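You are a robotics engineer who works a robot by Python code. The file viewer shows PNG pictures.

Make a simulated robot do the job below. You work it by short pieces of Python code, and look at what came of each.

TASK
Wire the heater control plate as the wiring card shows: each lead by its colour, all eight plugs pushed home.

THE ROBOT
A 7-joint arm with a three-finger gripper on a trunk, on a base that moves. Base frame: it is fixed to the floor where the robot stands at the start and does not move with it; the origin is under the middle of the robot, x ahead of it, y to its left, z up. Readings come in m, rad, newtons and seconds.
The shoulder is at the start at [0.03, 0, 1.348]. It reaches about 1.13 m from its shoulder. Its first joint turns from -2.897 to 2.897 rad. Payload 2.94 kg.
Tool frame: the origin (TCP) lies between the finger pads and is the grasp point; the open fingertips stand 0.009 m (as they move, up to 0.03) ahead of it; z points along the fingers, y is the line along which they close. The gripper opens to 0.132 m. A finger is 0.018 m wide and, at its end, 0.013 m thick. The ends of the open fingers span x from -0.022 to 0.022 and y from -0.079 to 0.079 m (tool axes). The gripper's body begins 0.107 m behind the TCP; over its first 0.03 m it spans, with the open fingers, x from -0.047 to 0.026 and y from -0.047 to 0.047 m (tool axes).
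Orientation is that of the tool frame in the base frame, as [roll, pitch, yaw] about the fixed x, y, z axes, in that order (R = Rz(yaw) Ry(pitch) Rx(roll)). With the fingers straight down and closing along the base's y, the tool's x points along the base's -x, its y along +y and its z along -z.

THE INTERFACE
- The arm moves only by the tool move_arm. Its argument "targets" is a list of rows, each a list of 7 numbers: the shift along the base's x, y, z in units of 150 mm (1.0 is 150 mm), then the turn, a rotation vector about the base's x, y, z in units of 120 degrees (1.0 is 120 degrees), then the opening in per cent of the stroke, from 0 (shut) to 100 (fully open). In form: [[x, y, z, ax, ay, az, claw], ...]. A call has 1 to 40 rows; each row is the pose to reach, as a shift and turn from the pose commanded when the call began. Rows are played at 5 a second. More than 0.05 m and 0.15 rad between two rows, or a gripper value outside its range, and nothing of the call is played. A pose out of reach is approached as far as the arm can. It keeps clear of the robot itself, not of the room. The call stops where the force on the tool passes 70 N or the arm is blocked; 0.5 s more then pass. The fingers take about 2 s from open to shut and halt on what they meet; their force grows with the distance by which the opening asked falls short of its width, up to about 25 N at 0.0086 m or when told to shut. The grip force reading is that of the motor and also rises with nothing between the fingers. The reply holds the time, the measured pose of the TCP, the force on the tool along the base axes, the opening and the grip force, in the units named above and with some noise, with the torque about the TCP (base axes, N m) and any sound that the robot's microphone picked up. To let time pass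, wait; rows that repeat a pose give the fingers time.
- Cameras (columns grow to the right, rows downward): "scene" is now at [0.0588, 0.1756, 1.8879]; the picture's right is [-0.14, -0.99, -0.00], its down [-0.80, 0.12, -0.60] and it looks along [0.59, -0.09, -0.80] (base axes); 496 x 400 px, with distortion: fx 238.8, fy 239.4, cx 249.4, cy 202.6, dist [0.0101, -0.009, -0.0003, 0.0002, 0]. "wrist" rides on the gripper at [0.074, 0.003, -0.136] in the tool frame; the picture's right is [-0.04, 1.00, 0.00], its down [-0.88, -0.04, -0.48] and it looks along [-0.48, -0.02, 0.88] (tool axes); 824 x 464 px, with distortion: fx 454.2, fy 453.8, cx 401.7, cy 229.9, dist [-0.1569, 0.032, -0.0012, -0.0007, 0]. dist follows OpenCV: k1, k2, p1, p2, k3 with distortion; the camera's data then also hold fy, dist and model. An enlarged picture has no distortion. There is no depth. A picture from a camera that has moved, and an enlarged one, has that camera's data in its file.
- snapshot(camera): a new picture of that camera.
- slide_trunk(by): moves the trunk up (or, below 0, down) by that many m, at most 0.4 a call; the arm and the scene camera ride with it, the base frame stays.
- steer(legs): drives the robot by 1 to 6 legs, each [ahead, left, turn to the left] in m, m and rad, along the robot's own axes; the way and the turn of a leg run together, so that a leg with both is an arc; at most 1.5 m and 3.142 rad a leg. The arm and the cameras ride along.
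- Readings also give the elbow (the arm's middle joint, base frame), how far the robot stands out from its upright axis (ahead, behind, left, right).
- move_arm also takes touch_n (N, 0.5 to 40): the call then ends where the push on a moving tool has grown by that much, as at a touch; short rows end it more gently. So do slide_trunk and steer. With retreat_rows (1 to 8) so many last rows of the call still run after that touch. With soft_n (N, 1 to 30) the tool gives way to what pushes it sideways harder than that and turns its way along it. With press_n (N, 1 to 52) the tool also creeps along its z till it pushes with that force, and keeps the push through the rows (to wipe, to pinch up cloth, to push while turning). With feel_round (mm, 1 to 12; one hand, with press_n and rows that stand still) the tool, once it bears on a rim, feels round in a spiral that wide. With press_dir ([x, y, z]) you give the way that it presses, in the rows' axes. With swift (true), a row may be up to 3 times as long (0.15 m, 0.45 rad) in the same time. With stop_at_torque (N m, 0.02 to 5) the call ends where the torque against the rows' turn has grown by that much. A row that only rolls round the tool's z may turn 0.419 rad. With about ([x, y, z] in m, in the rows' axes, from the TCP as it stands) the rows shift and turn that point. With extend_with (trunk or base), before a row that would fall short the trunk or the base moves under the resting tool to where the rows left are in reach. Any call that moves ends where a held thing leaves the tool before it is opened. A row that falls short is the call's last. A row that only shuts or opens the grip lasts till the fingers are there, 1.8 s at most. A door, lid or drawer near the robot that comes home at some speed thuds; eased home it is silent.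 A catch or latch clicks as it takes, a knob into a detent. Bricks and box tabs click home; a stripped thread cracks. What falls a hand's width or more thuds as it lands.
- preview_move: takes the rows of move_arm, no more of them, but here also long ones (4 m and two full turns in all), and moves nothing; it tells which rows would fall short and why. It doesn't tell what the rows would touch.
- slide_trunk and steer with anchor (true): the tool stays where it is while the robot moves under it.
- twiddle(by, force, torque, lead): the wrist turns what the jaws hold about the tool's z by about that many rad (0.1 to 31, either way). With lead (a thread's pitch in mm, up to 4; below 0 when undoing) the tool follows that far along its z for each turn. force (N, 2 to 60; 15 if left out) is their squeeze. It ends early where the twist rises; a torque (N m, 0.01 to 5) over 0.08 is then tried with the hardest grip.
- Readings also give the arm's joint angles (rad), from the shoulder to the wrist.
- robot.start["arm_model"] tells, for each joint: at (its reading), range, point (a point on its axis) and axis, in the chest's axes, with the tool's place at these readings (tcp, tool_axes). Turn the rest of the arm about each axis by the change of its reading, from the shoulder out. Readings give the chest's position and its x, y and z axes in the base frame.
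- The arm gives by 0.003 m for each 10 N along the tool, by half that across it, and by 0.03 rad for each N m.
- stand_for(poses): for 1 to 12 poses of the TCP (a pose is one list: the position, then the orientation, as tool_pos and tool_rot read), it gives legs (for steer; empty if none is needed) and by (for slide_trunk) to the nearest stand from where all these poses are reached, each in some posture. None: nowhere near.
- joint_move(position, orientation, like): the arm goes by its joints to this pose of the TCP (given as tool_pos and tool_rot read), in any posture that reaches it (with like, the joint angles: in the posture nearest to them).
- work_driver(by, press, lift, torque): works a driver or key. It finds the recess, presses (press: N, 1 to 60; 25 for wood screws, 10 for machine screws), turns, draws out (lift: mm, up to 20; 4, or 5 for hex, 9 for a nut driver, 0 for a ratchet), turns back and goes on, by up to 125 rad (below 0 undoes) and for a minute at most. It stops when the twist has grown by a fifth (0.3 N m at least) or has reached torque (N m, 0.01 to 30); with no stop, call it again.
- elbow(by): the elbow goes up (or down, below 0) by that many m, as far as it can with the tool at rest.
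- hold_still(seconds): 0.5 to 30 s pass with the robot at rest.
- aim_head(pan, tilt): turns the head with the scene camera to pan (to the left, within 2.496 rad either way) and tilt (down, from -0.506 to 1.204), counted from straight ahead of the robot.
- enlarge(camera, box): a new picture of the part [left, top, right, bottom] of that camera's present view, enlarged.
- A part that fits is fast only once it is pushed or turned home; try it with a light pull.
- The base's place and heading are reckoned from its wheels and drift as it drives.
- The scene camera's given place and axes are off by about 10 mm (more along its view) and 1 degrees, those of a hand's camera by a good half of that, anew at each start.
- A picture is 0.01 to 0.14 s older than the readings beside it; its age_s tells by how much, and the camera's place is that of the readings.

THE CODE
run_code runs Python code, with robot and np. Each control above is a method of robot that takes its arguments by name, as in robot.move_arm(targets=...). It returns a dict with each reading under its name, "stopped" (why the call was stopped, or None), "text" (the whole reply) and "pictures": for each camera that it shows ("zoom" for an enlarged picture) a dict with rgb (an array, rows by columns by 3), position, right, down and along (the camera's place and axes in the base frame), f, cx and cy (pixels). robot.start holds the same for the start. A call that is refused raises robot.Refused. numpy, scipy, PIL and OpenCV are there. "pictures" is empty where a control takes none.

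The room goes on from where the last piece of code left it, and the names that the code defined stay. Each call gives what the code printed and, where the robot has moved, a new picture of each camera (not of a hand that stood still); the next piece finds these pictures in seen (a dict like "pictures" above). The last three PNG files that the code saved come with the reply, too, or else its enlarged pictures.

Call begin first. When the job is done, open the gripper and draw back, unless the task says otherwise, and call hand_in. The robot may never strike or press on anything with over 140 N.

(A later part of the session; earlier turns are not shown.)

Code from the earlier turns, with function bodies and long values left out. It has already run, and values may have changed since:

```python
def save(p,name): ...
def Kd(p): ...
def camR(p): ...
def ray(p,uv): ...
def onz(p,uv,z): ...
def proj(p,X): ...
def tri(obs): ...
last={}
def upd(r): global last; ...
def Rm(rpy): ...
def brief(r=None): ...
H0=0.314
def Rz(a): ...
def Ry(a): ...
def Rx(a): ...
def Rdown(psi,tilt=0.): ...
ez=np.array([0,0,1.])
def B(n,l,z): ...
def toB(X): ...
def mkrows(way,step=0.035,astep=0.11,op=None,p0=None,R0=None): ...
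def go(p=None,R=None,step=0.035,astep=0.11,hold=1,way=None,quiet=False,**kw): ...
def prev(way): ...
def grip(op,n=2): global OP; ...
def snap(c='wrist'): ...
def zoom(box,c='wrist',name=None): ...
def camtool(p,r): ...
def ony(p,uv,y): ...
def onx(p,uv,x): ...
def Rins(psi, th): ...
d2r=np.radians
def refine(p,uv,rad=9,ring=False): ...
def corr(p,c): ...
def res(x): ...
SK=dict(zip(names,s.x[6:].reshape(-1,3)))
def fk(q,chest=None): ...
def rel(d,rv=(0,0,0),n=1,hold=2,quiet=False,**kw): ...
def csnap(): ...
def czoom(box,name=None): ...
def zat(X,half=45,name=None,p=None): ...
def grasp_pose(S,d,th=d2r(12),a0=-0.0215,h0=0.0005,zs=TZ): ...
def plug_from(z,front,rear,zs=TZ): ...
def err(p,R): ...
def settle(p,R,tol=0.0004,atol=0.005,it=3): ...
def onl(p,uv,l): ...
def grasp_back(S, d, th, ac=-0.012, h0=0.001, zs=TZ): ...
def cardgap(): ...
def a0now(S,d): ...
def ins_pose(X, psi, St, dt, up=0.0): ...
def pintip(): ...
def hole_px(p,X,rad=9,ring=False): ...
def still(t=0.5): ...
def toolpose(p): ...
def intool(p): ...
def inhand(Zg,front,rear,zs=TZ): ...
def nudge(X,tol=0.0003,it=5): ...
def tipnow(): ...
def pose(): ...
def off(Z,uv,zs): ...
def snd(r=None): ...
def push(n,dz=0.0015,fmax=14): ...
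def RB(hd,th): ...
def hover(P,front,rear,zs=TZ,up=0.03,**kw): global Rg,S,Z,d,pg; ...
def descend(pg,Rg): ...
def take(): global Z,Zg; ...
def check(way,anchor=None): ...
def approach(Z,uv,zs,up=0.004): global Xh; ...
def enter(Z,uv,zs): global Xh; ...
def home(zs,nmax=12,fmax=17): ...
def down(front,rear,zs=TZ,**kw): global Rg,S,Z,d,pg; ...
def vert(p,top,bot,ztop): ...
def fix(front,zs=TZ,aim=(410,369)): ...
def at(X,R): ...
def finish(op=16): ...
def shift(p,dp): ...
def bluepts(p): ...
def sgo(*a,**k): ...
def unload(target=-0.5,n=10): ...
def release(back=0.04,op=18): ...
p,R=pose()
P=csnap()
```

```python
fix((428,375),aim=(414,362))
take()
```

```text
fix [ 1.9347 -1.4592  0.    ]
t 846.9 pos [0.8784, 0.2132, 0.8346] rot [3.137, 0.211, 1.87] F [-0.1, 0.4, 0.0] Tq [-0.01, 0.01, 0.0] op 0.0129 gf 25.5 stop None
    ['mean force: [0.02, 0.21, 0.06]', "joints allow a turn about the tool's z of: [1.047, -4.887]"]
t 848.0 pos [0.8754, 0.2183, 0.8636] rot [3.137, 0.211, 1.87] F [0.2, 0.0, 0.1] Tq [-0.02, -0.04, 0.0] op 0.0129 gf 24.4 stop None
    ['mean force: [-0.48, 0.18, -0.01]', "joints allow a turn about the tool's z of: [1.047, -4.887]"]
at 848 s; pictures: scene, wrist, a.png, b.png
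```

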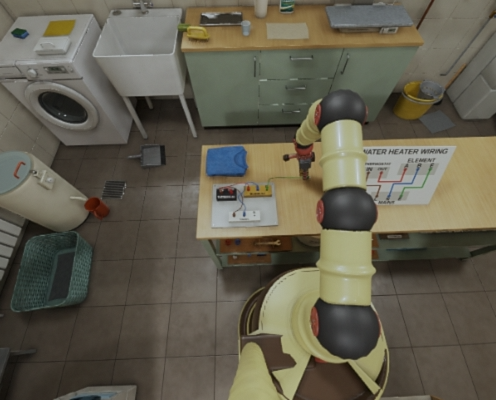

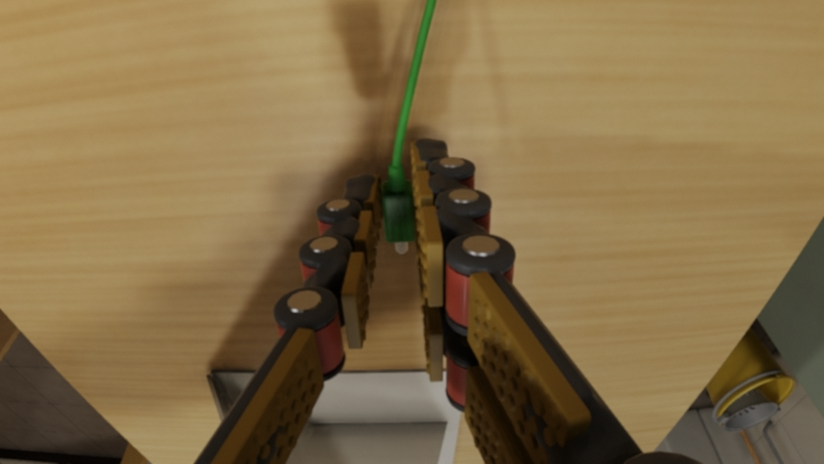

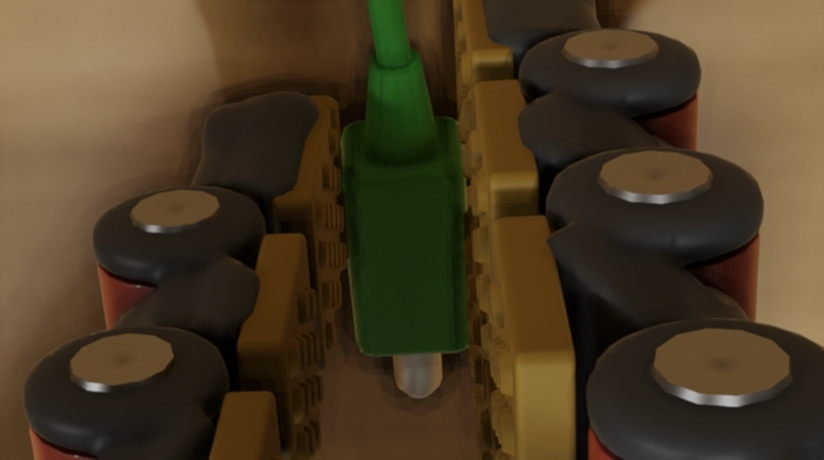

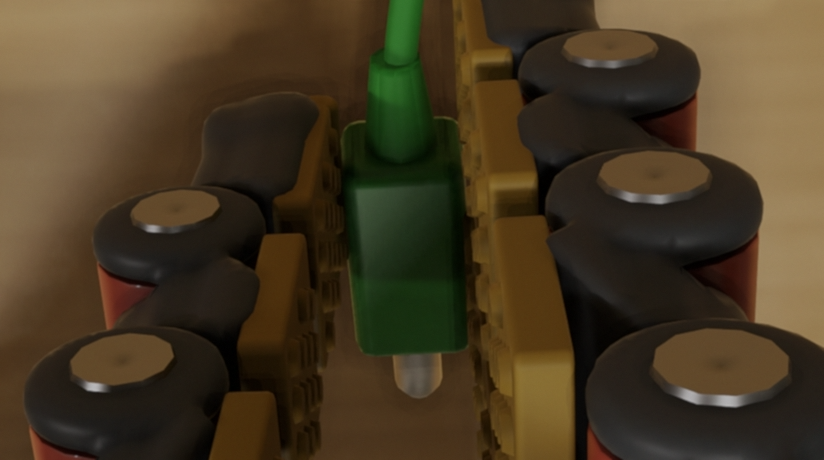

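```python
St=np.array([-0.0199,0.0024,0.0308]);dt=np.array([-0.9786,-0.005,0.2058]);dt/=np.linalg.norm(dt)
HD=H0+d2r(45);hv=np.array([np.cos(HD),np.sin(HD),0]);lf=np.cross(ez,hv)
pi_,Ri=ins_pose(SK['ME'],HD,St,dt,0.025)
way=[(B(0.87,0.0,0.97),RB(85,85)),(B(0.80,0.11,1.09),RB(65,35)),(B(0.72,0.19,1.05),Ri),(pi_+[0,0,0.04],Ri),(pi_,Ri)]
check(way+[(pi_-[0,0,0.045],Ri)],SK['EE'])
```

```text
card gap 0.213, lead span 0.222
every row is in reach
at 848 s; pictures: scene, wrist
```

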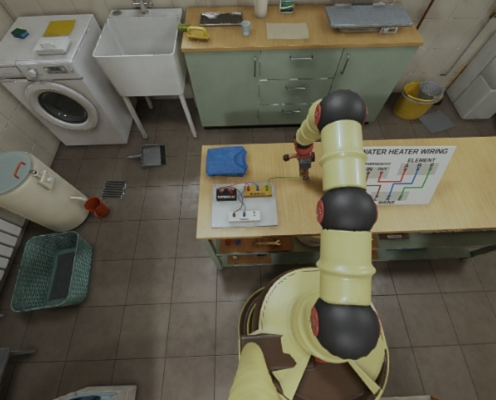

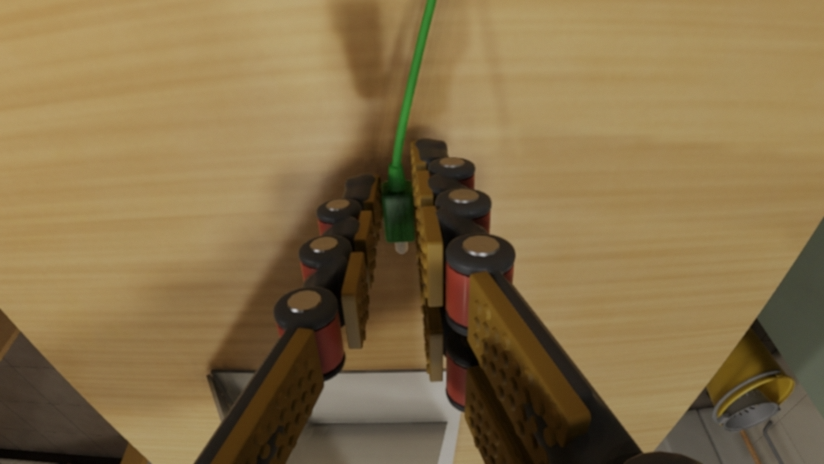

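```python
sgo(way=way[:2],step=0.012,astep=0.06,hold=1,touch_n=3.5,quiet=True);save(snap(),'b.png')
sgo(way=way[2:],step=0.009,astep=0.06,hold=3,touch_n=3.5);print(last['joint angles'])
Z=czoom([330,190,470,330],'a.png');print('pin',proj(Z,pintip()),'hole',proj(Z,SK['ME']))
zoom([215,165,295,230],c='scene',name='c.png');
```

```text
t 872.8 pos [0.5935, 0.382, 0.8958] rot [3.129, -1.362, 1.104] F [0.1, 0.8, 0.8] Tq [0.0, 0.01, -0.03] op 0.013 gf 24.9 stop None
    ['mean force: [-0.28, 0.13, -0.42]', "joints allow a turn about the tool's z of: [3.316, -2.618]"]
[0.211, 1.072, 0.747, 1.77, 2.183, 1.621, -0.375]
pin [417.178  198.0117] hole [416.9288 319.4205]
at 873 s; pictures: scene, wrist, b.png, a.png, c.png
```

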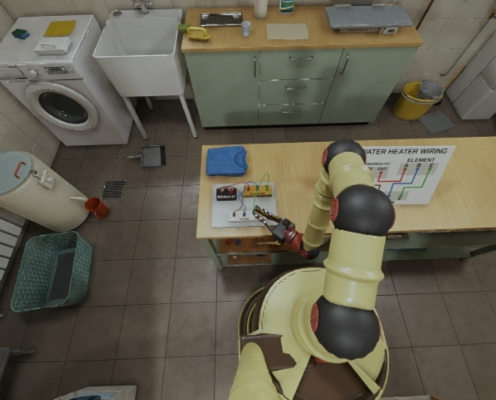

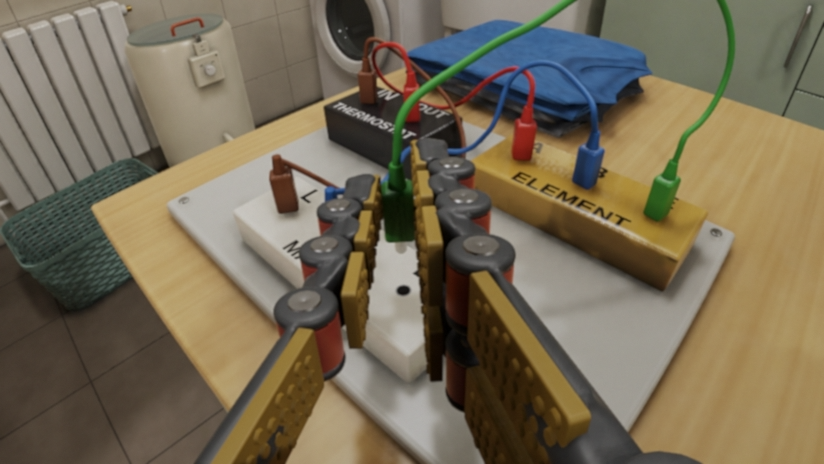

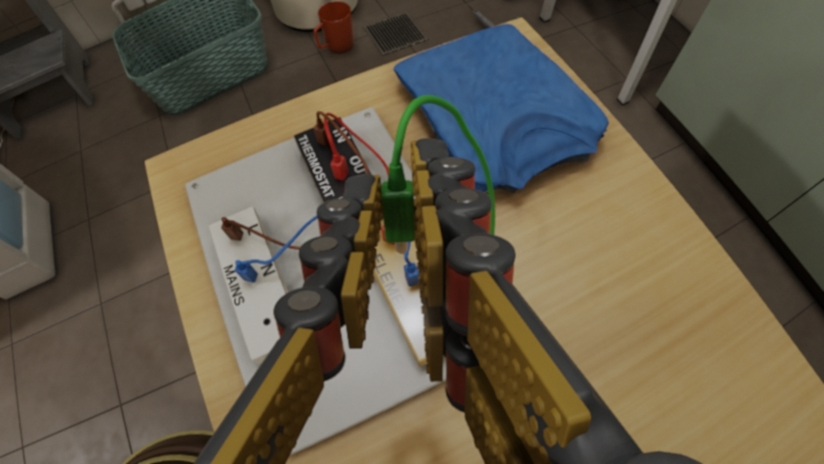

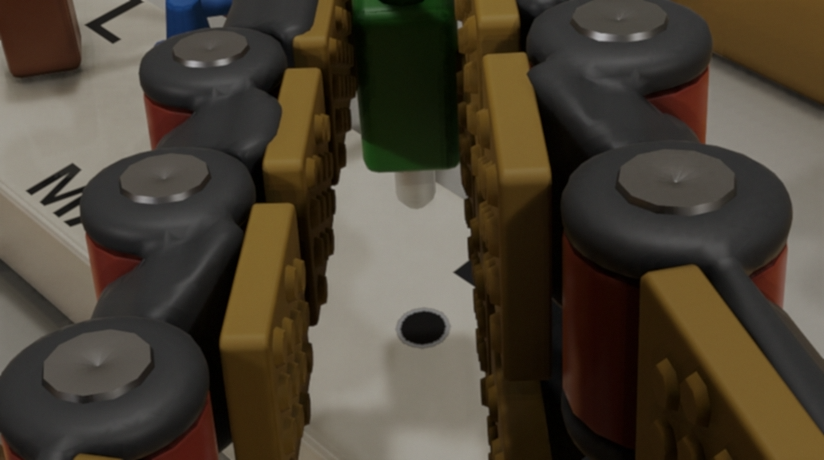

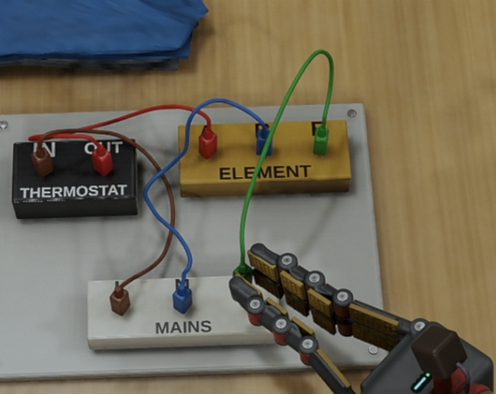

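```python
Z=approach(Z,(423,328),0.8383)
```

```text
hole-pin: ahead -2.79 left 0.32 down 22.66
pin [420.9043 204.2764] hole [419.8489 258.3813] F [0.09, -0.13, -0.27]
at 875 s; pictures: scene, wrist, a.png
```

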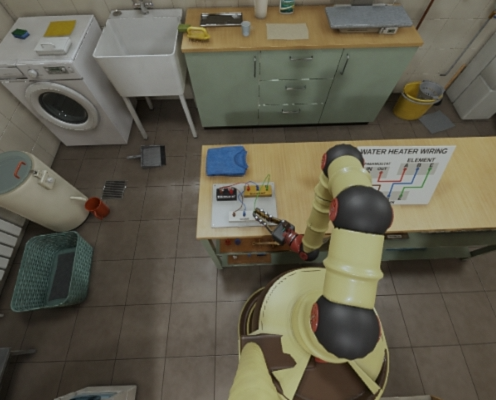

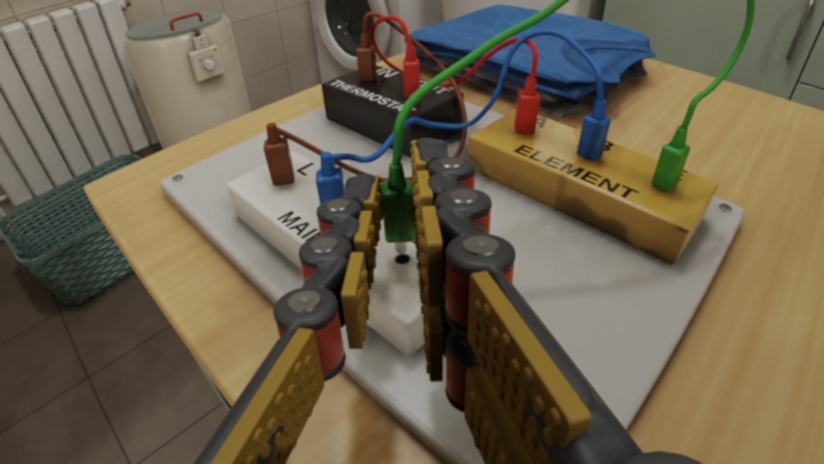

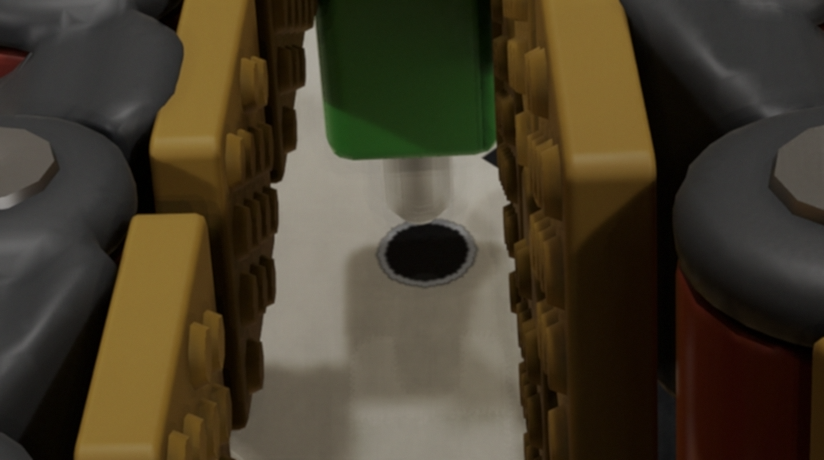

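```python
Z=enter(Z,(429,248),0.8383)
```

```text
hole-pin: ahead 0.70 left -0.36 down 5.27
touch True depth 1.36 [0.92, -0.4, -0.47]
pin [421.1172 204.4202] hole [437.781  193.0616]
at 878 s; pictures: scene, wrist, a.png
```

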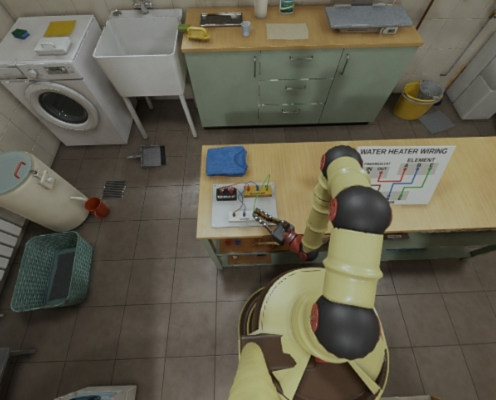

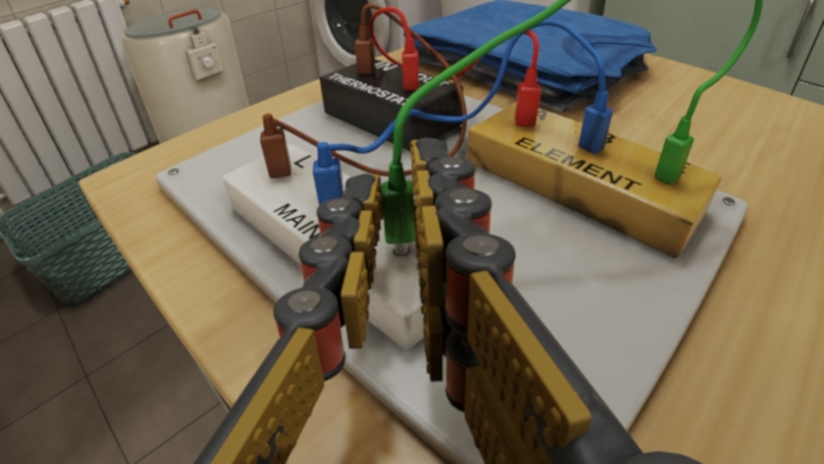

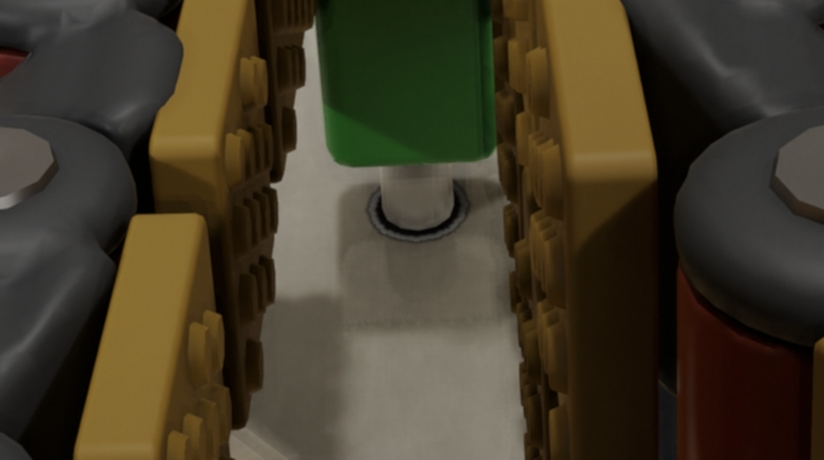

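```python
rel(-0.0006*hv,hold=3,quiet=True);print(last['mean force'])
print(home(0.8383))
```

```text
[1.7, 1.87, 1.9]
depth 1.4 F [0.72 1.86 3.02] Tq [0.12, -0.07, -0.02] None []
depth 3.0 F [-0.11  1.54  4.46] Tq [0.2, -0.04, 0.06] None []
depth 3.9 F [ 0.14 -0.69  6.77] Tq [0.13, -0.09, -0.01] None []
depth 4.0 F [-0.67  0.83  8.52] Tq [0.26, -0.12, 0.01] None []
depth 5.5 F [0.6  1.27 9.81] Tq [0.3, -0.14, 0.01] None []
depth 6.9 F [ 0.47 -1.79  7.67] Tq [0.12, -0.08, -0.06] None []
depth 8.6 F [ 0.55 -1.88  8.54] Tq [0.13, -0.12, -0.03] None ['heard: snap']
depth 8.7 F [-0.17 -2.61 12.55] Tq [0.2, -0.19, -0.03] None []
True
at 888 s; pictures: scene, wrist, a.png
```

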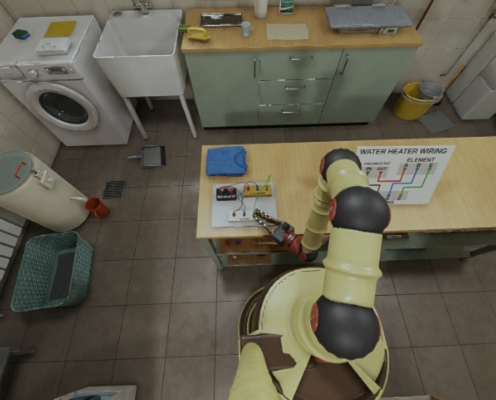

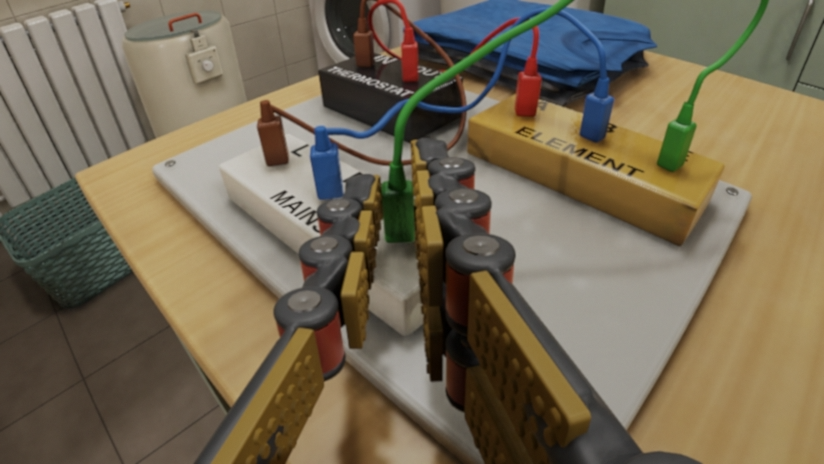

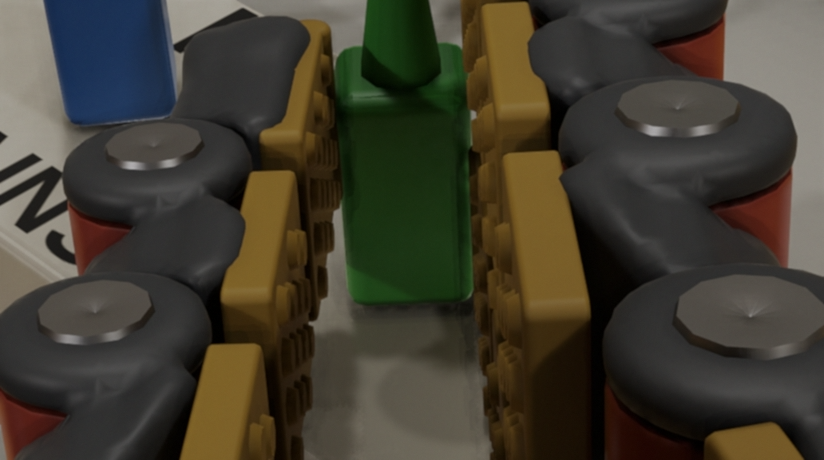

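```python
push(1,dz=0.001,fmax=18)
finish(op=18)
rel(-0.03*hv+0.005*ez,n=4,touch_n=3);assert not last['stopped']
zoom([205,165,285,230],c='scene',name='c.png');
```

```text
tip z 0.8290 F [-2.28, -2.67, 16.57] Tq [0.31, -0.19, 0.06] None []
tip z 0.8290 F [0.48, -0.4, 6.47] []
tip z 0.8279 F [0.66, -0.54, -1.83] []
t 893.0 pos [0.5921, 0.3806, 0.8654] rot [3.122, -1.362, 1.109] F [0.6, -0.2, 0.2] Tq [0.03, 0.0, 0.01] op 0.0241 gf 0.1 stop None
    ['mean force: [0.12, -0.16, -0.81]', "joints allow a turn about the tool's z of: [3.316, -2.793]"]
t 895.2 pos [0.5743, 0.3447, 0.878] rot [3.122, -1.362, 1.109] F [0.1, -0.2, 0.2] Tq [-0.01, -0.01, -0.03] op 0.0241 gf 0.0 stop None
    ['mean force: [0.28, -0.17, 0.22]', "joints allow a turn about the tool's z of: [3.491, -2.793]"]
t 897.0 pos [0.5604, 0.3167, 0.883] rot [3.126, -1.363, 1.107] F [-0.4, 0.7, -0.2] Tq [-0.03, 0.0, 0.01] op 0.0241 gf 0.1 stop None
    ['mean force: [0.08, 0.13, -0.34]', "joints allow a turn about the tool's z of: [3.491, -2.618]"]
at 897 s; pictures: scene, wrist, a.png, c.png
```

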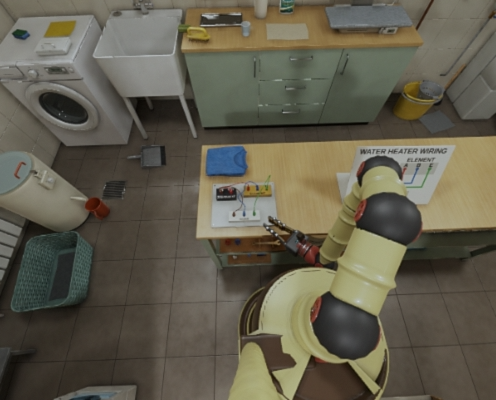

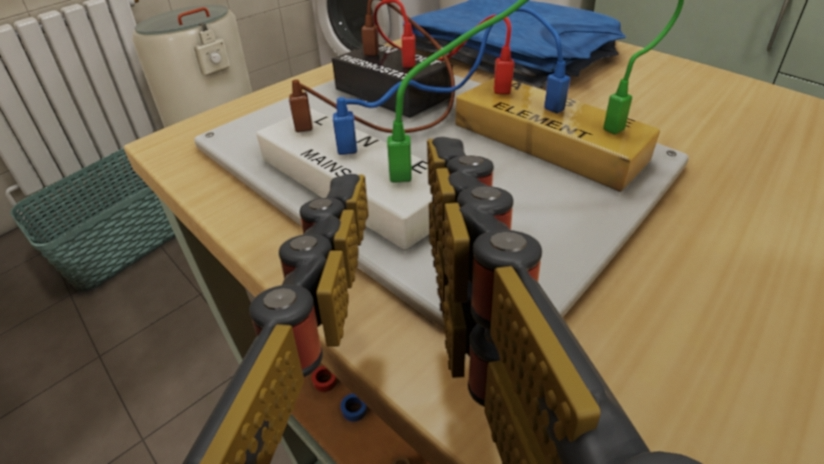

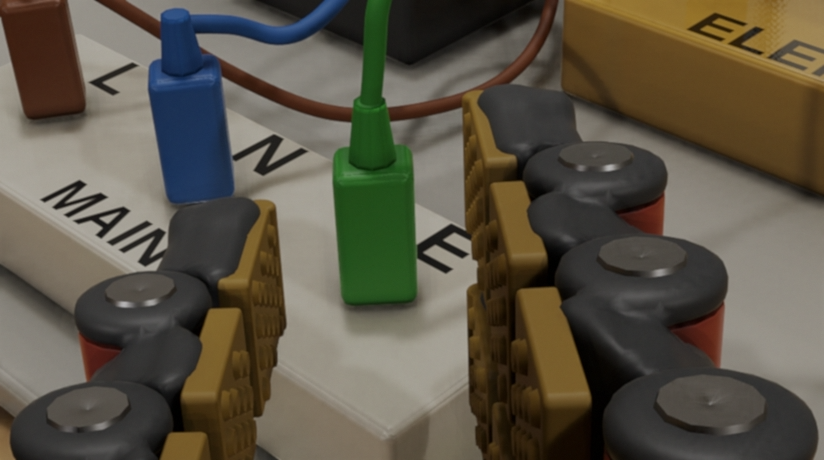

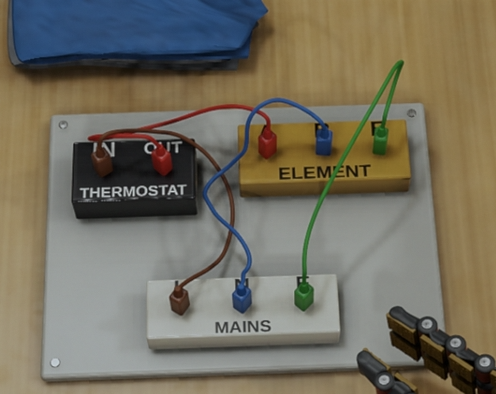

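```python
still(2)
czoom([275,70,430,195],'a.png');czoom([340,0,440,80],'b.png');czoom([480,35,650,145],'c.png');
```

```text
at 899 s; pictures: scene, wrist, a.png, b.png, c.png
```

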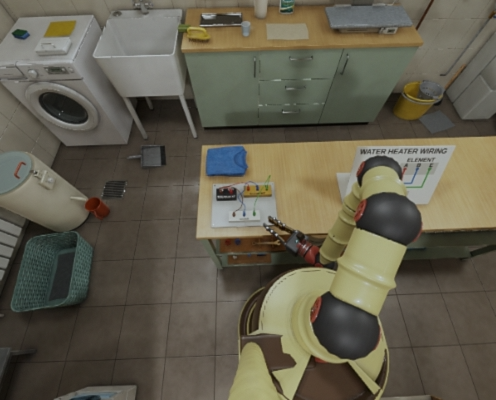

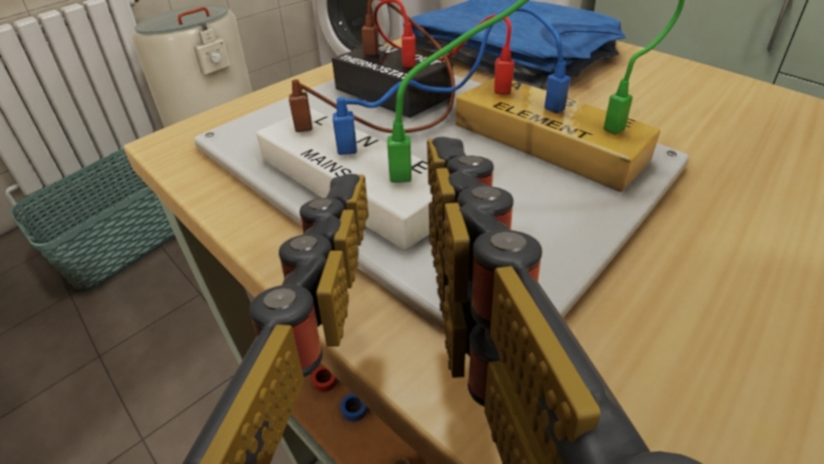

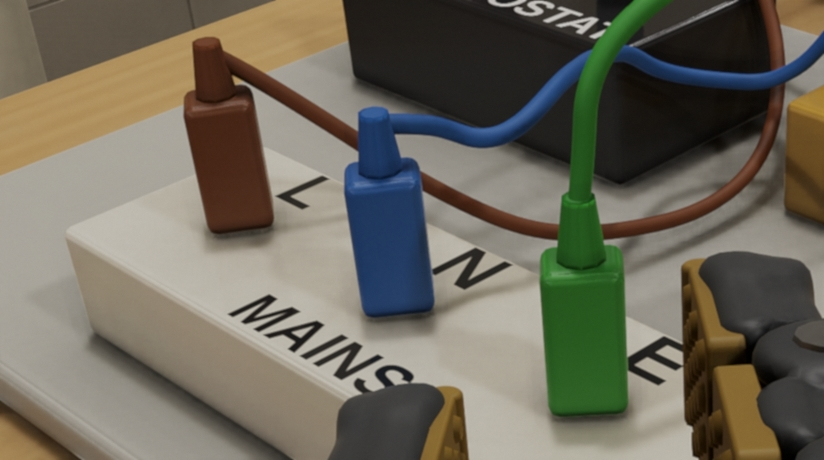

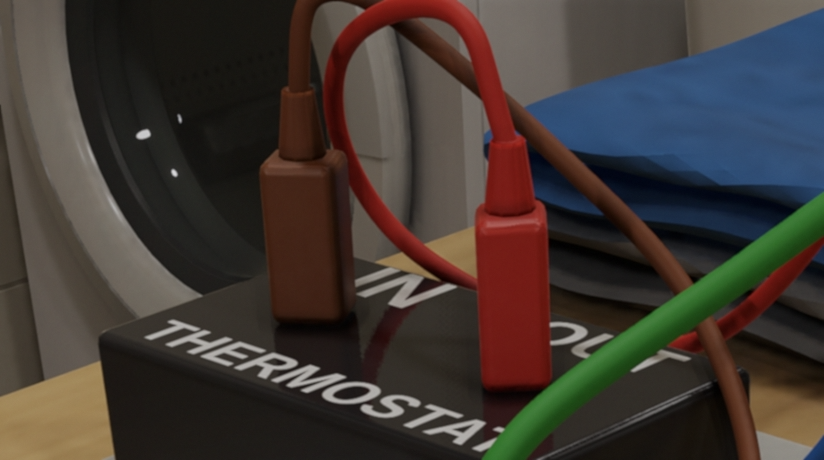

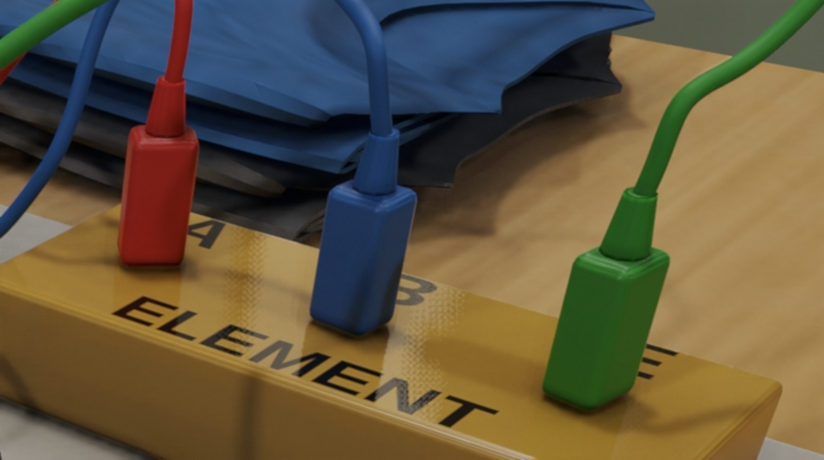

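```python
p,R=pose()
way=[(B(0.63,0.08,0.98),R),(B(0.64,-0.02,1.12),RB(80,75))]
check(way)
sgo(way=way,step=0.02,astep=0.08,hold=2,touch_n=5)
grip(100)
still(3);print(snd(),last['stands out'])
zoom([205,165,285,230],c='scene',name='a.png');
zoom([190,130,470,250],c='scene',name='b.png');
```

```text
card gap 0.358, lead span 0.000
every row is in reach
t 910.9 pos [0.6181, 0.179, 1.1216] rot [3.141, -0.26, 1.716] F [-0.6, 0.5, 0.7] Tq [0.0, -0.01, 0.0] op 0.0241 gf 0.1 stop None
    ['mean force: [0.05, -0.45, -0.04]', "joints allow a turn about the tool's z of: [1.92, -4.014]"]
t 913.0 pos [0.6182, 0.1787, 1.1215] rot [3.141, -0.26, 1.716] F [-0.2, 0.6, 0.2] Tq [0.03, -0.01, 0.01] op 0.1319 gf 0.1 stop None
    ['mean force: [0.14, 0.04, 0.26]', "joints allow a turn about the tool's z of: [1.92, -4.014]"]
[] [0.525, 0.3, 0.271, 0.27]
at 916 s; pictures: scene, wrist, a.png, b.png
```

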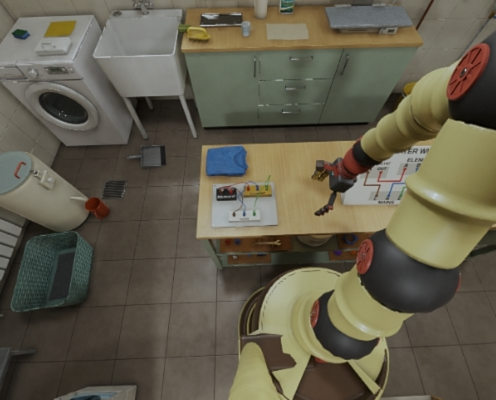

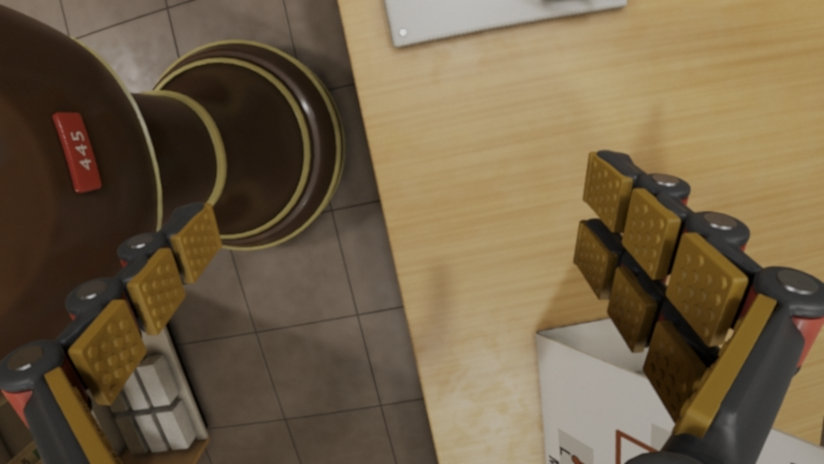

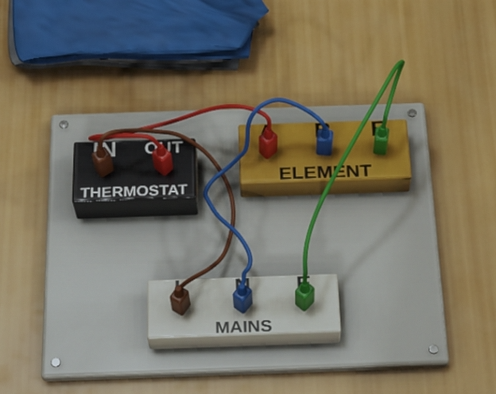

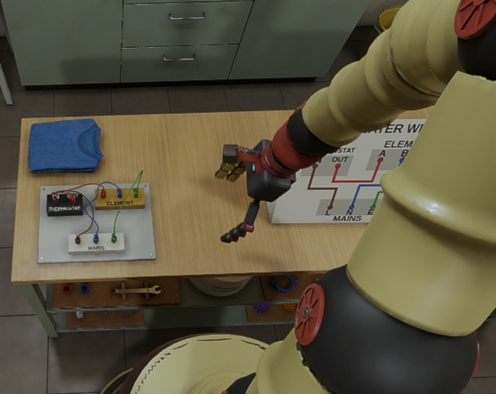

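Request:
hand_in()

```text
Handed in.
```

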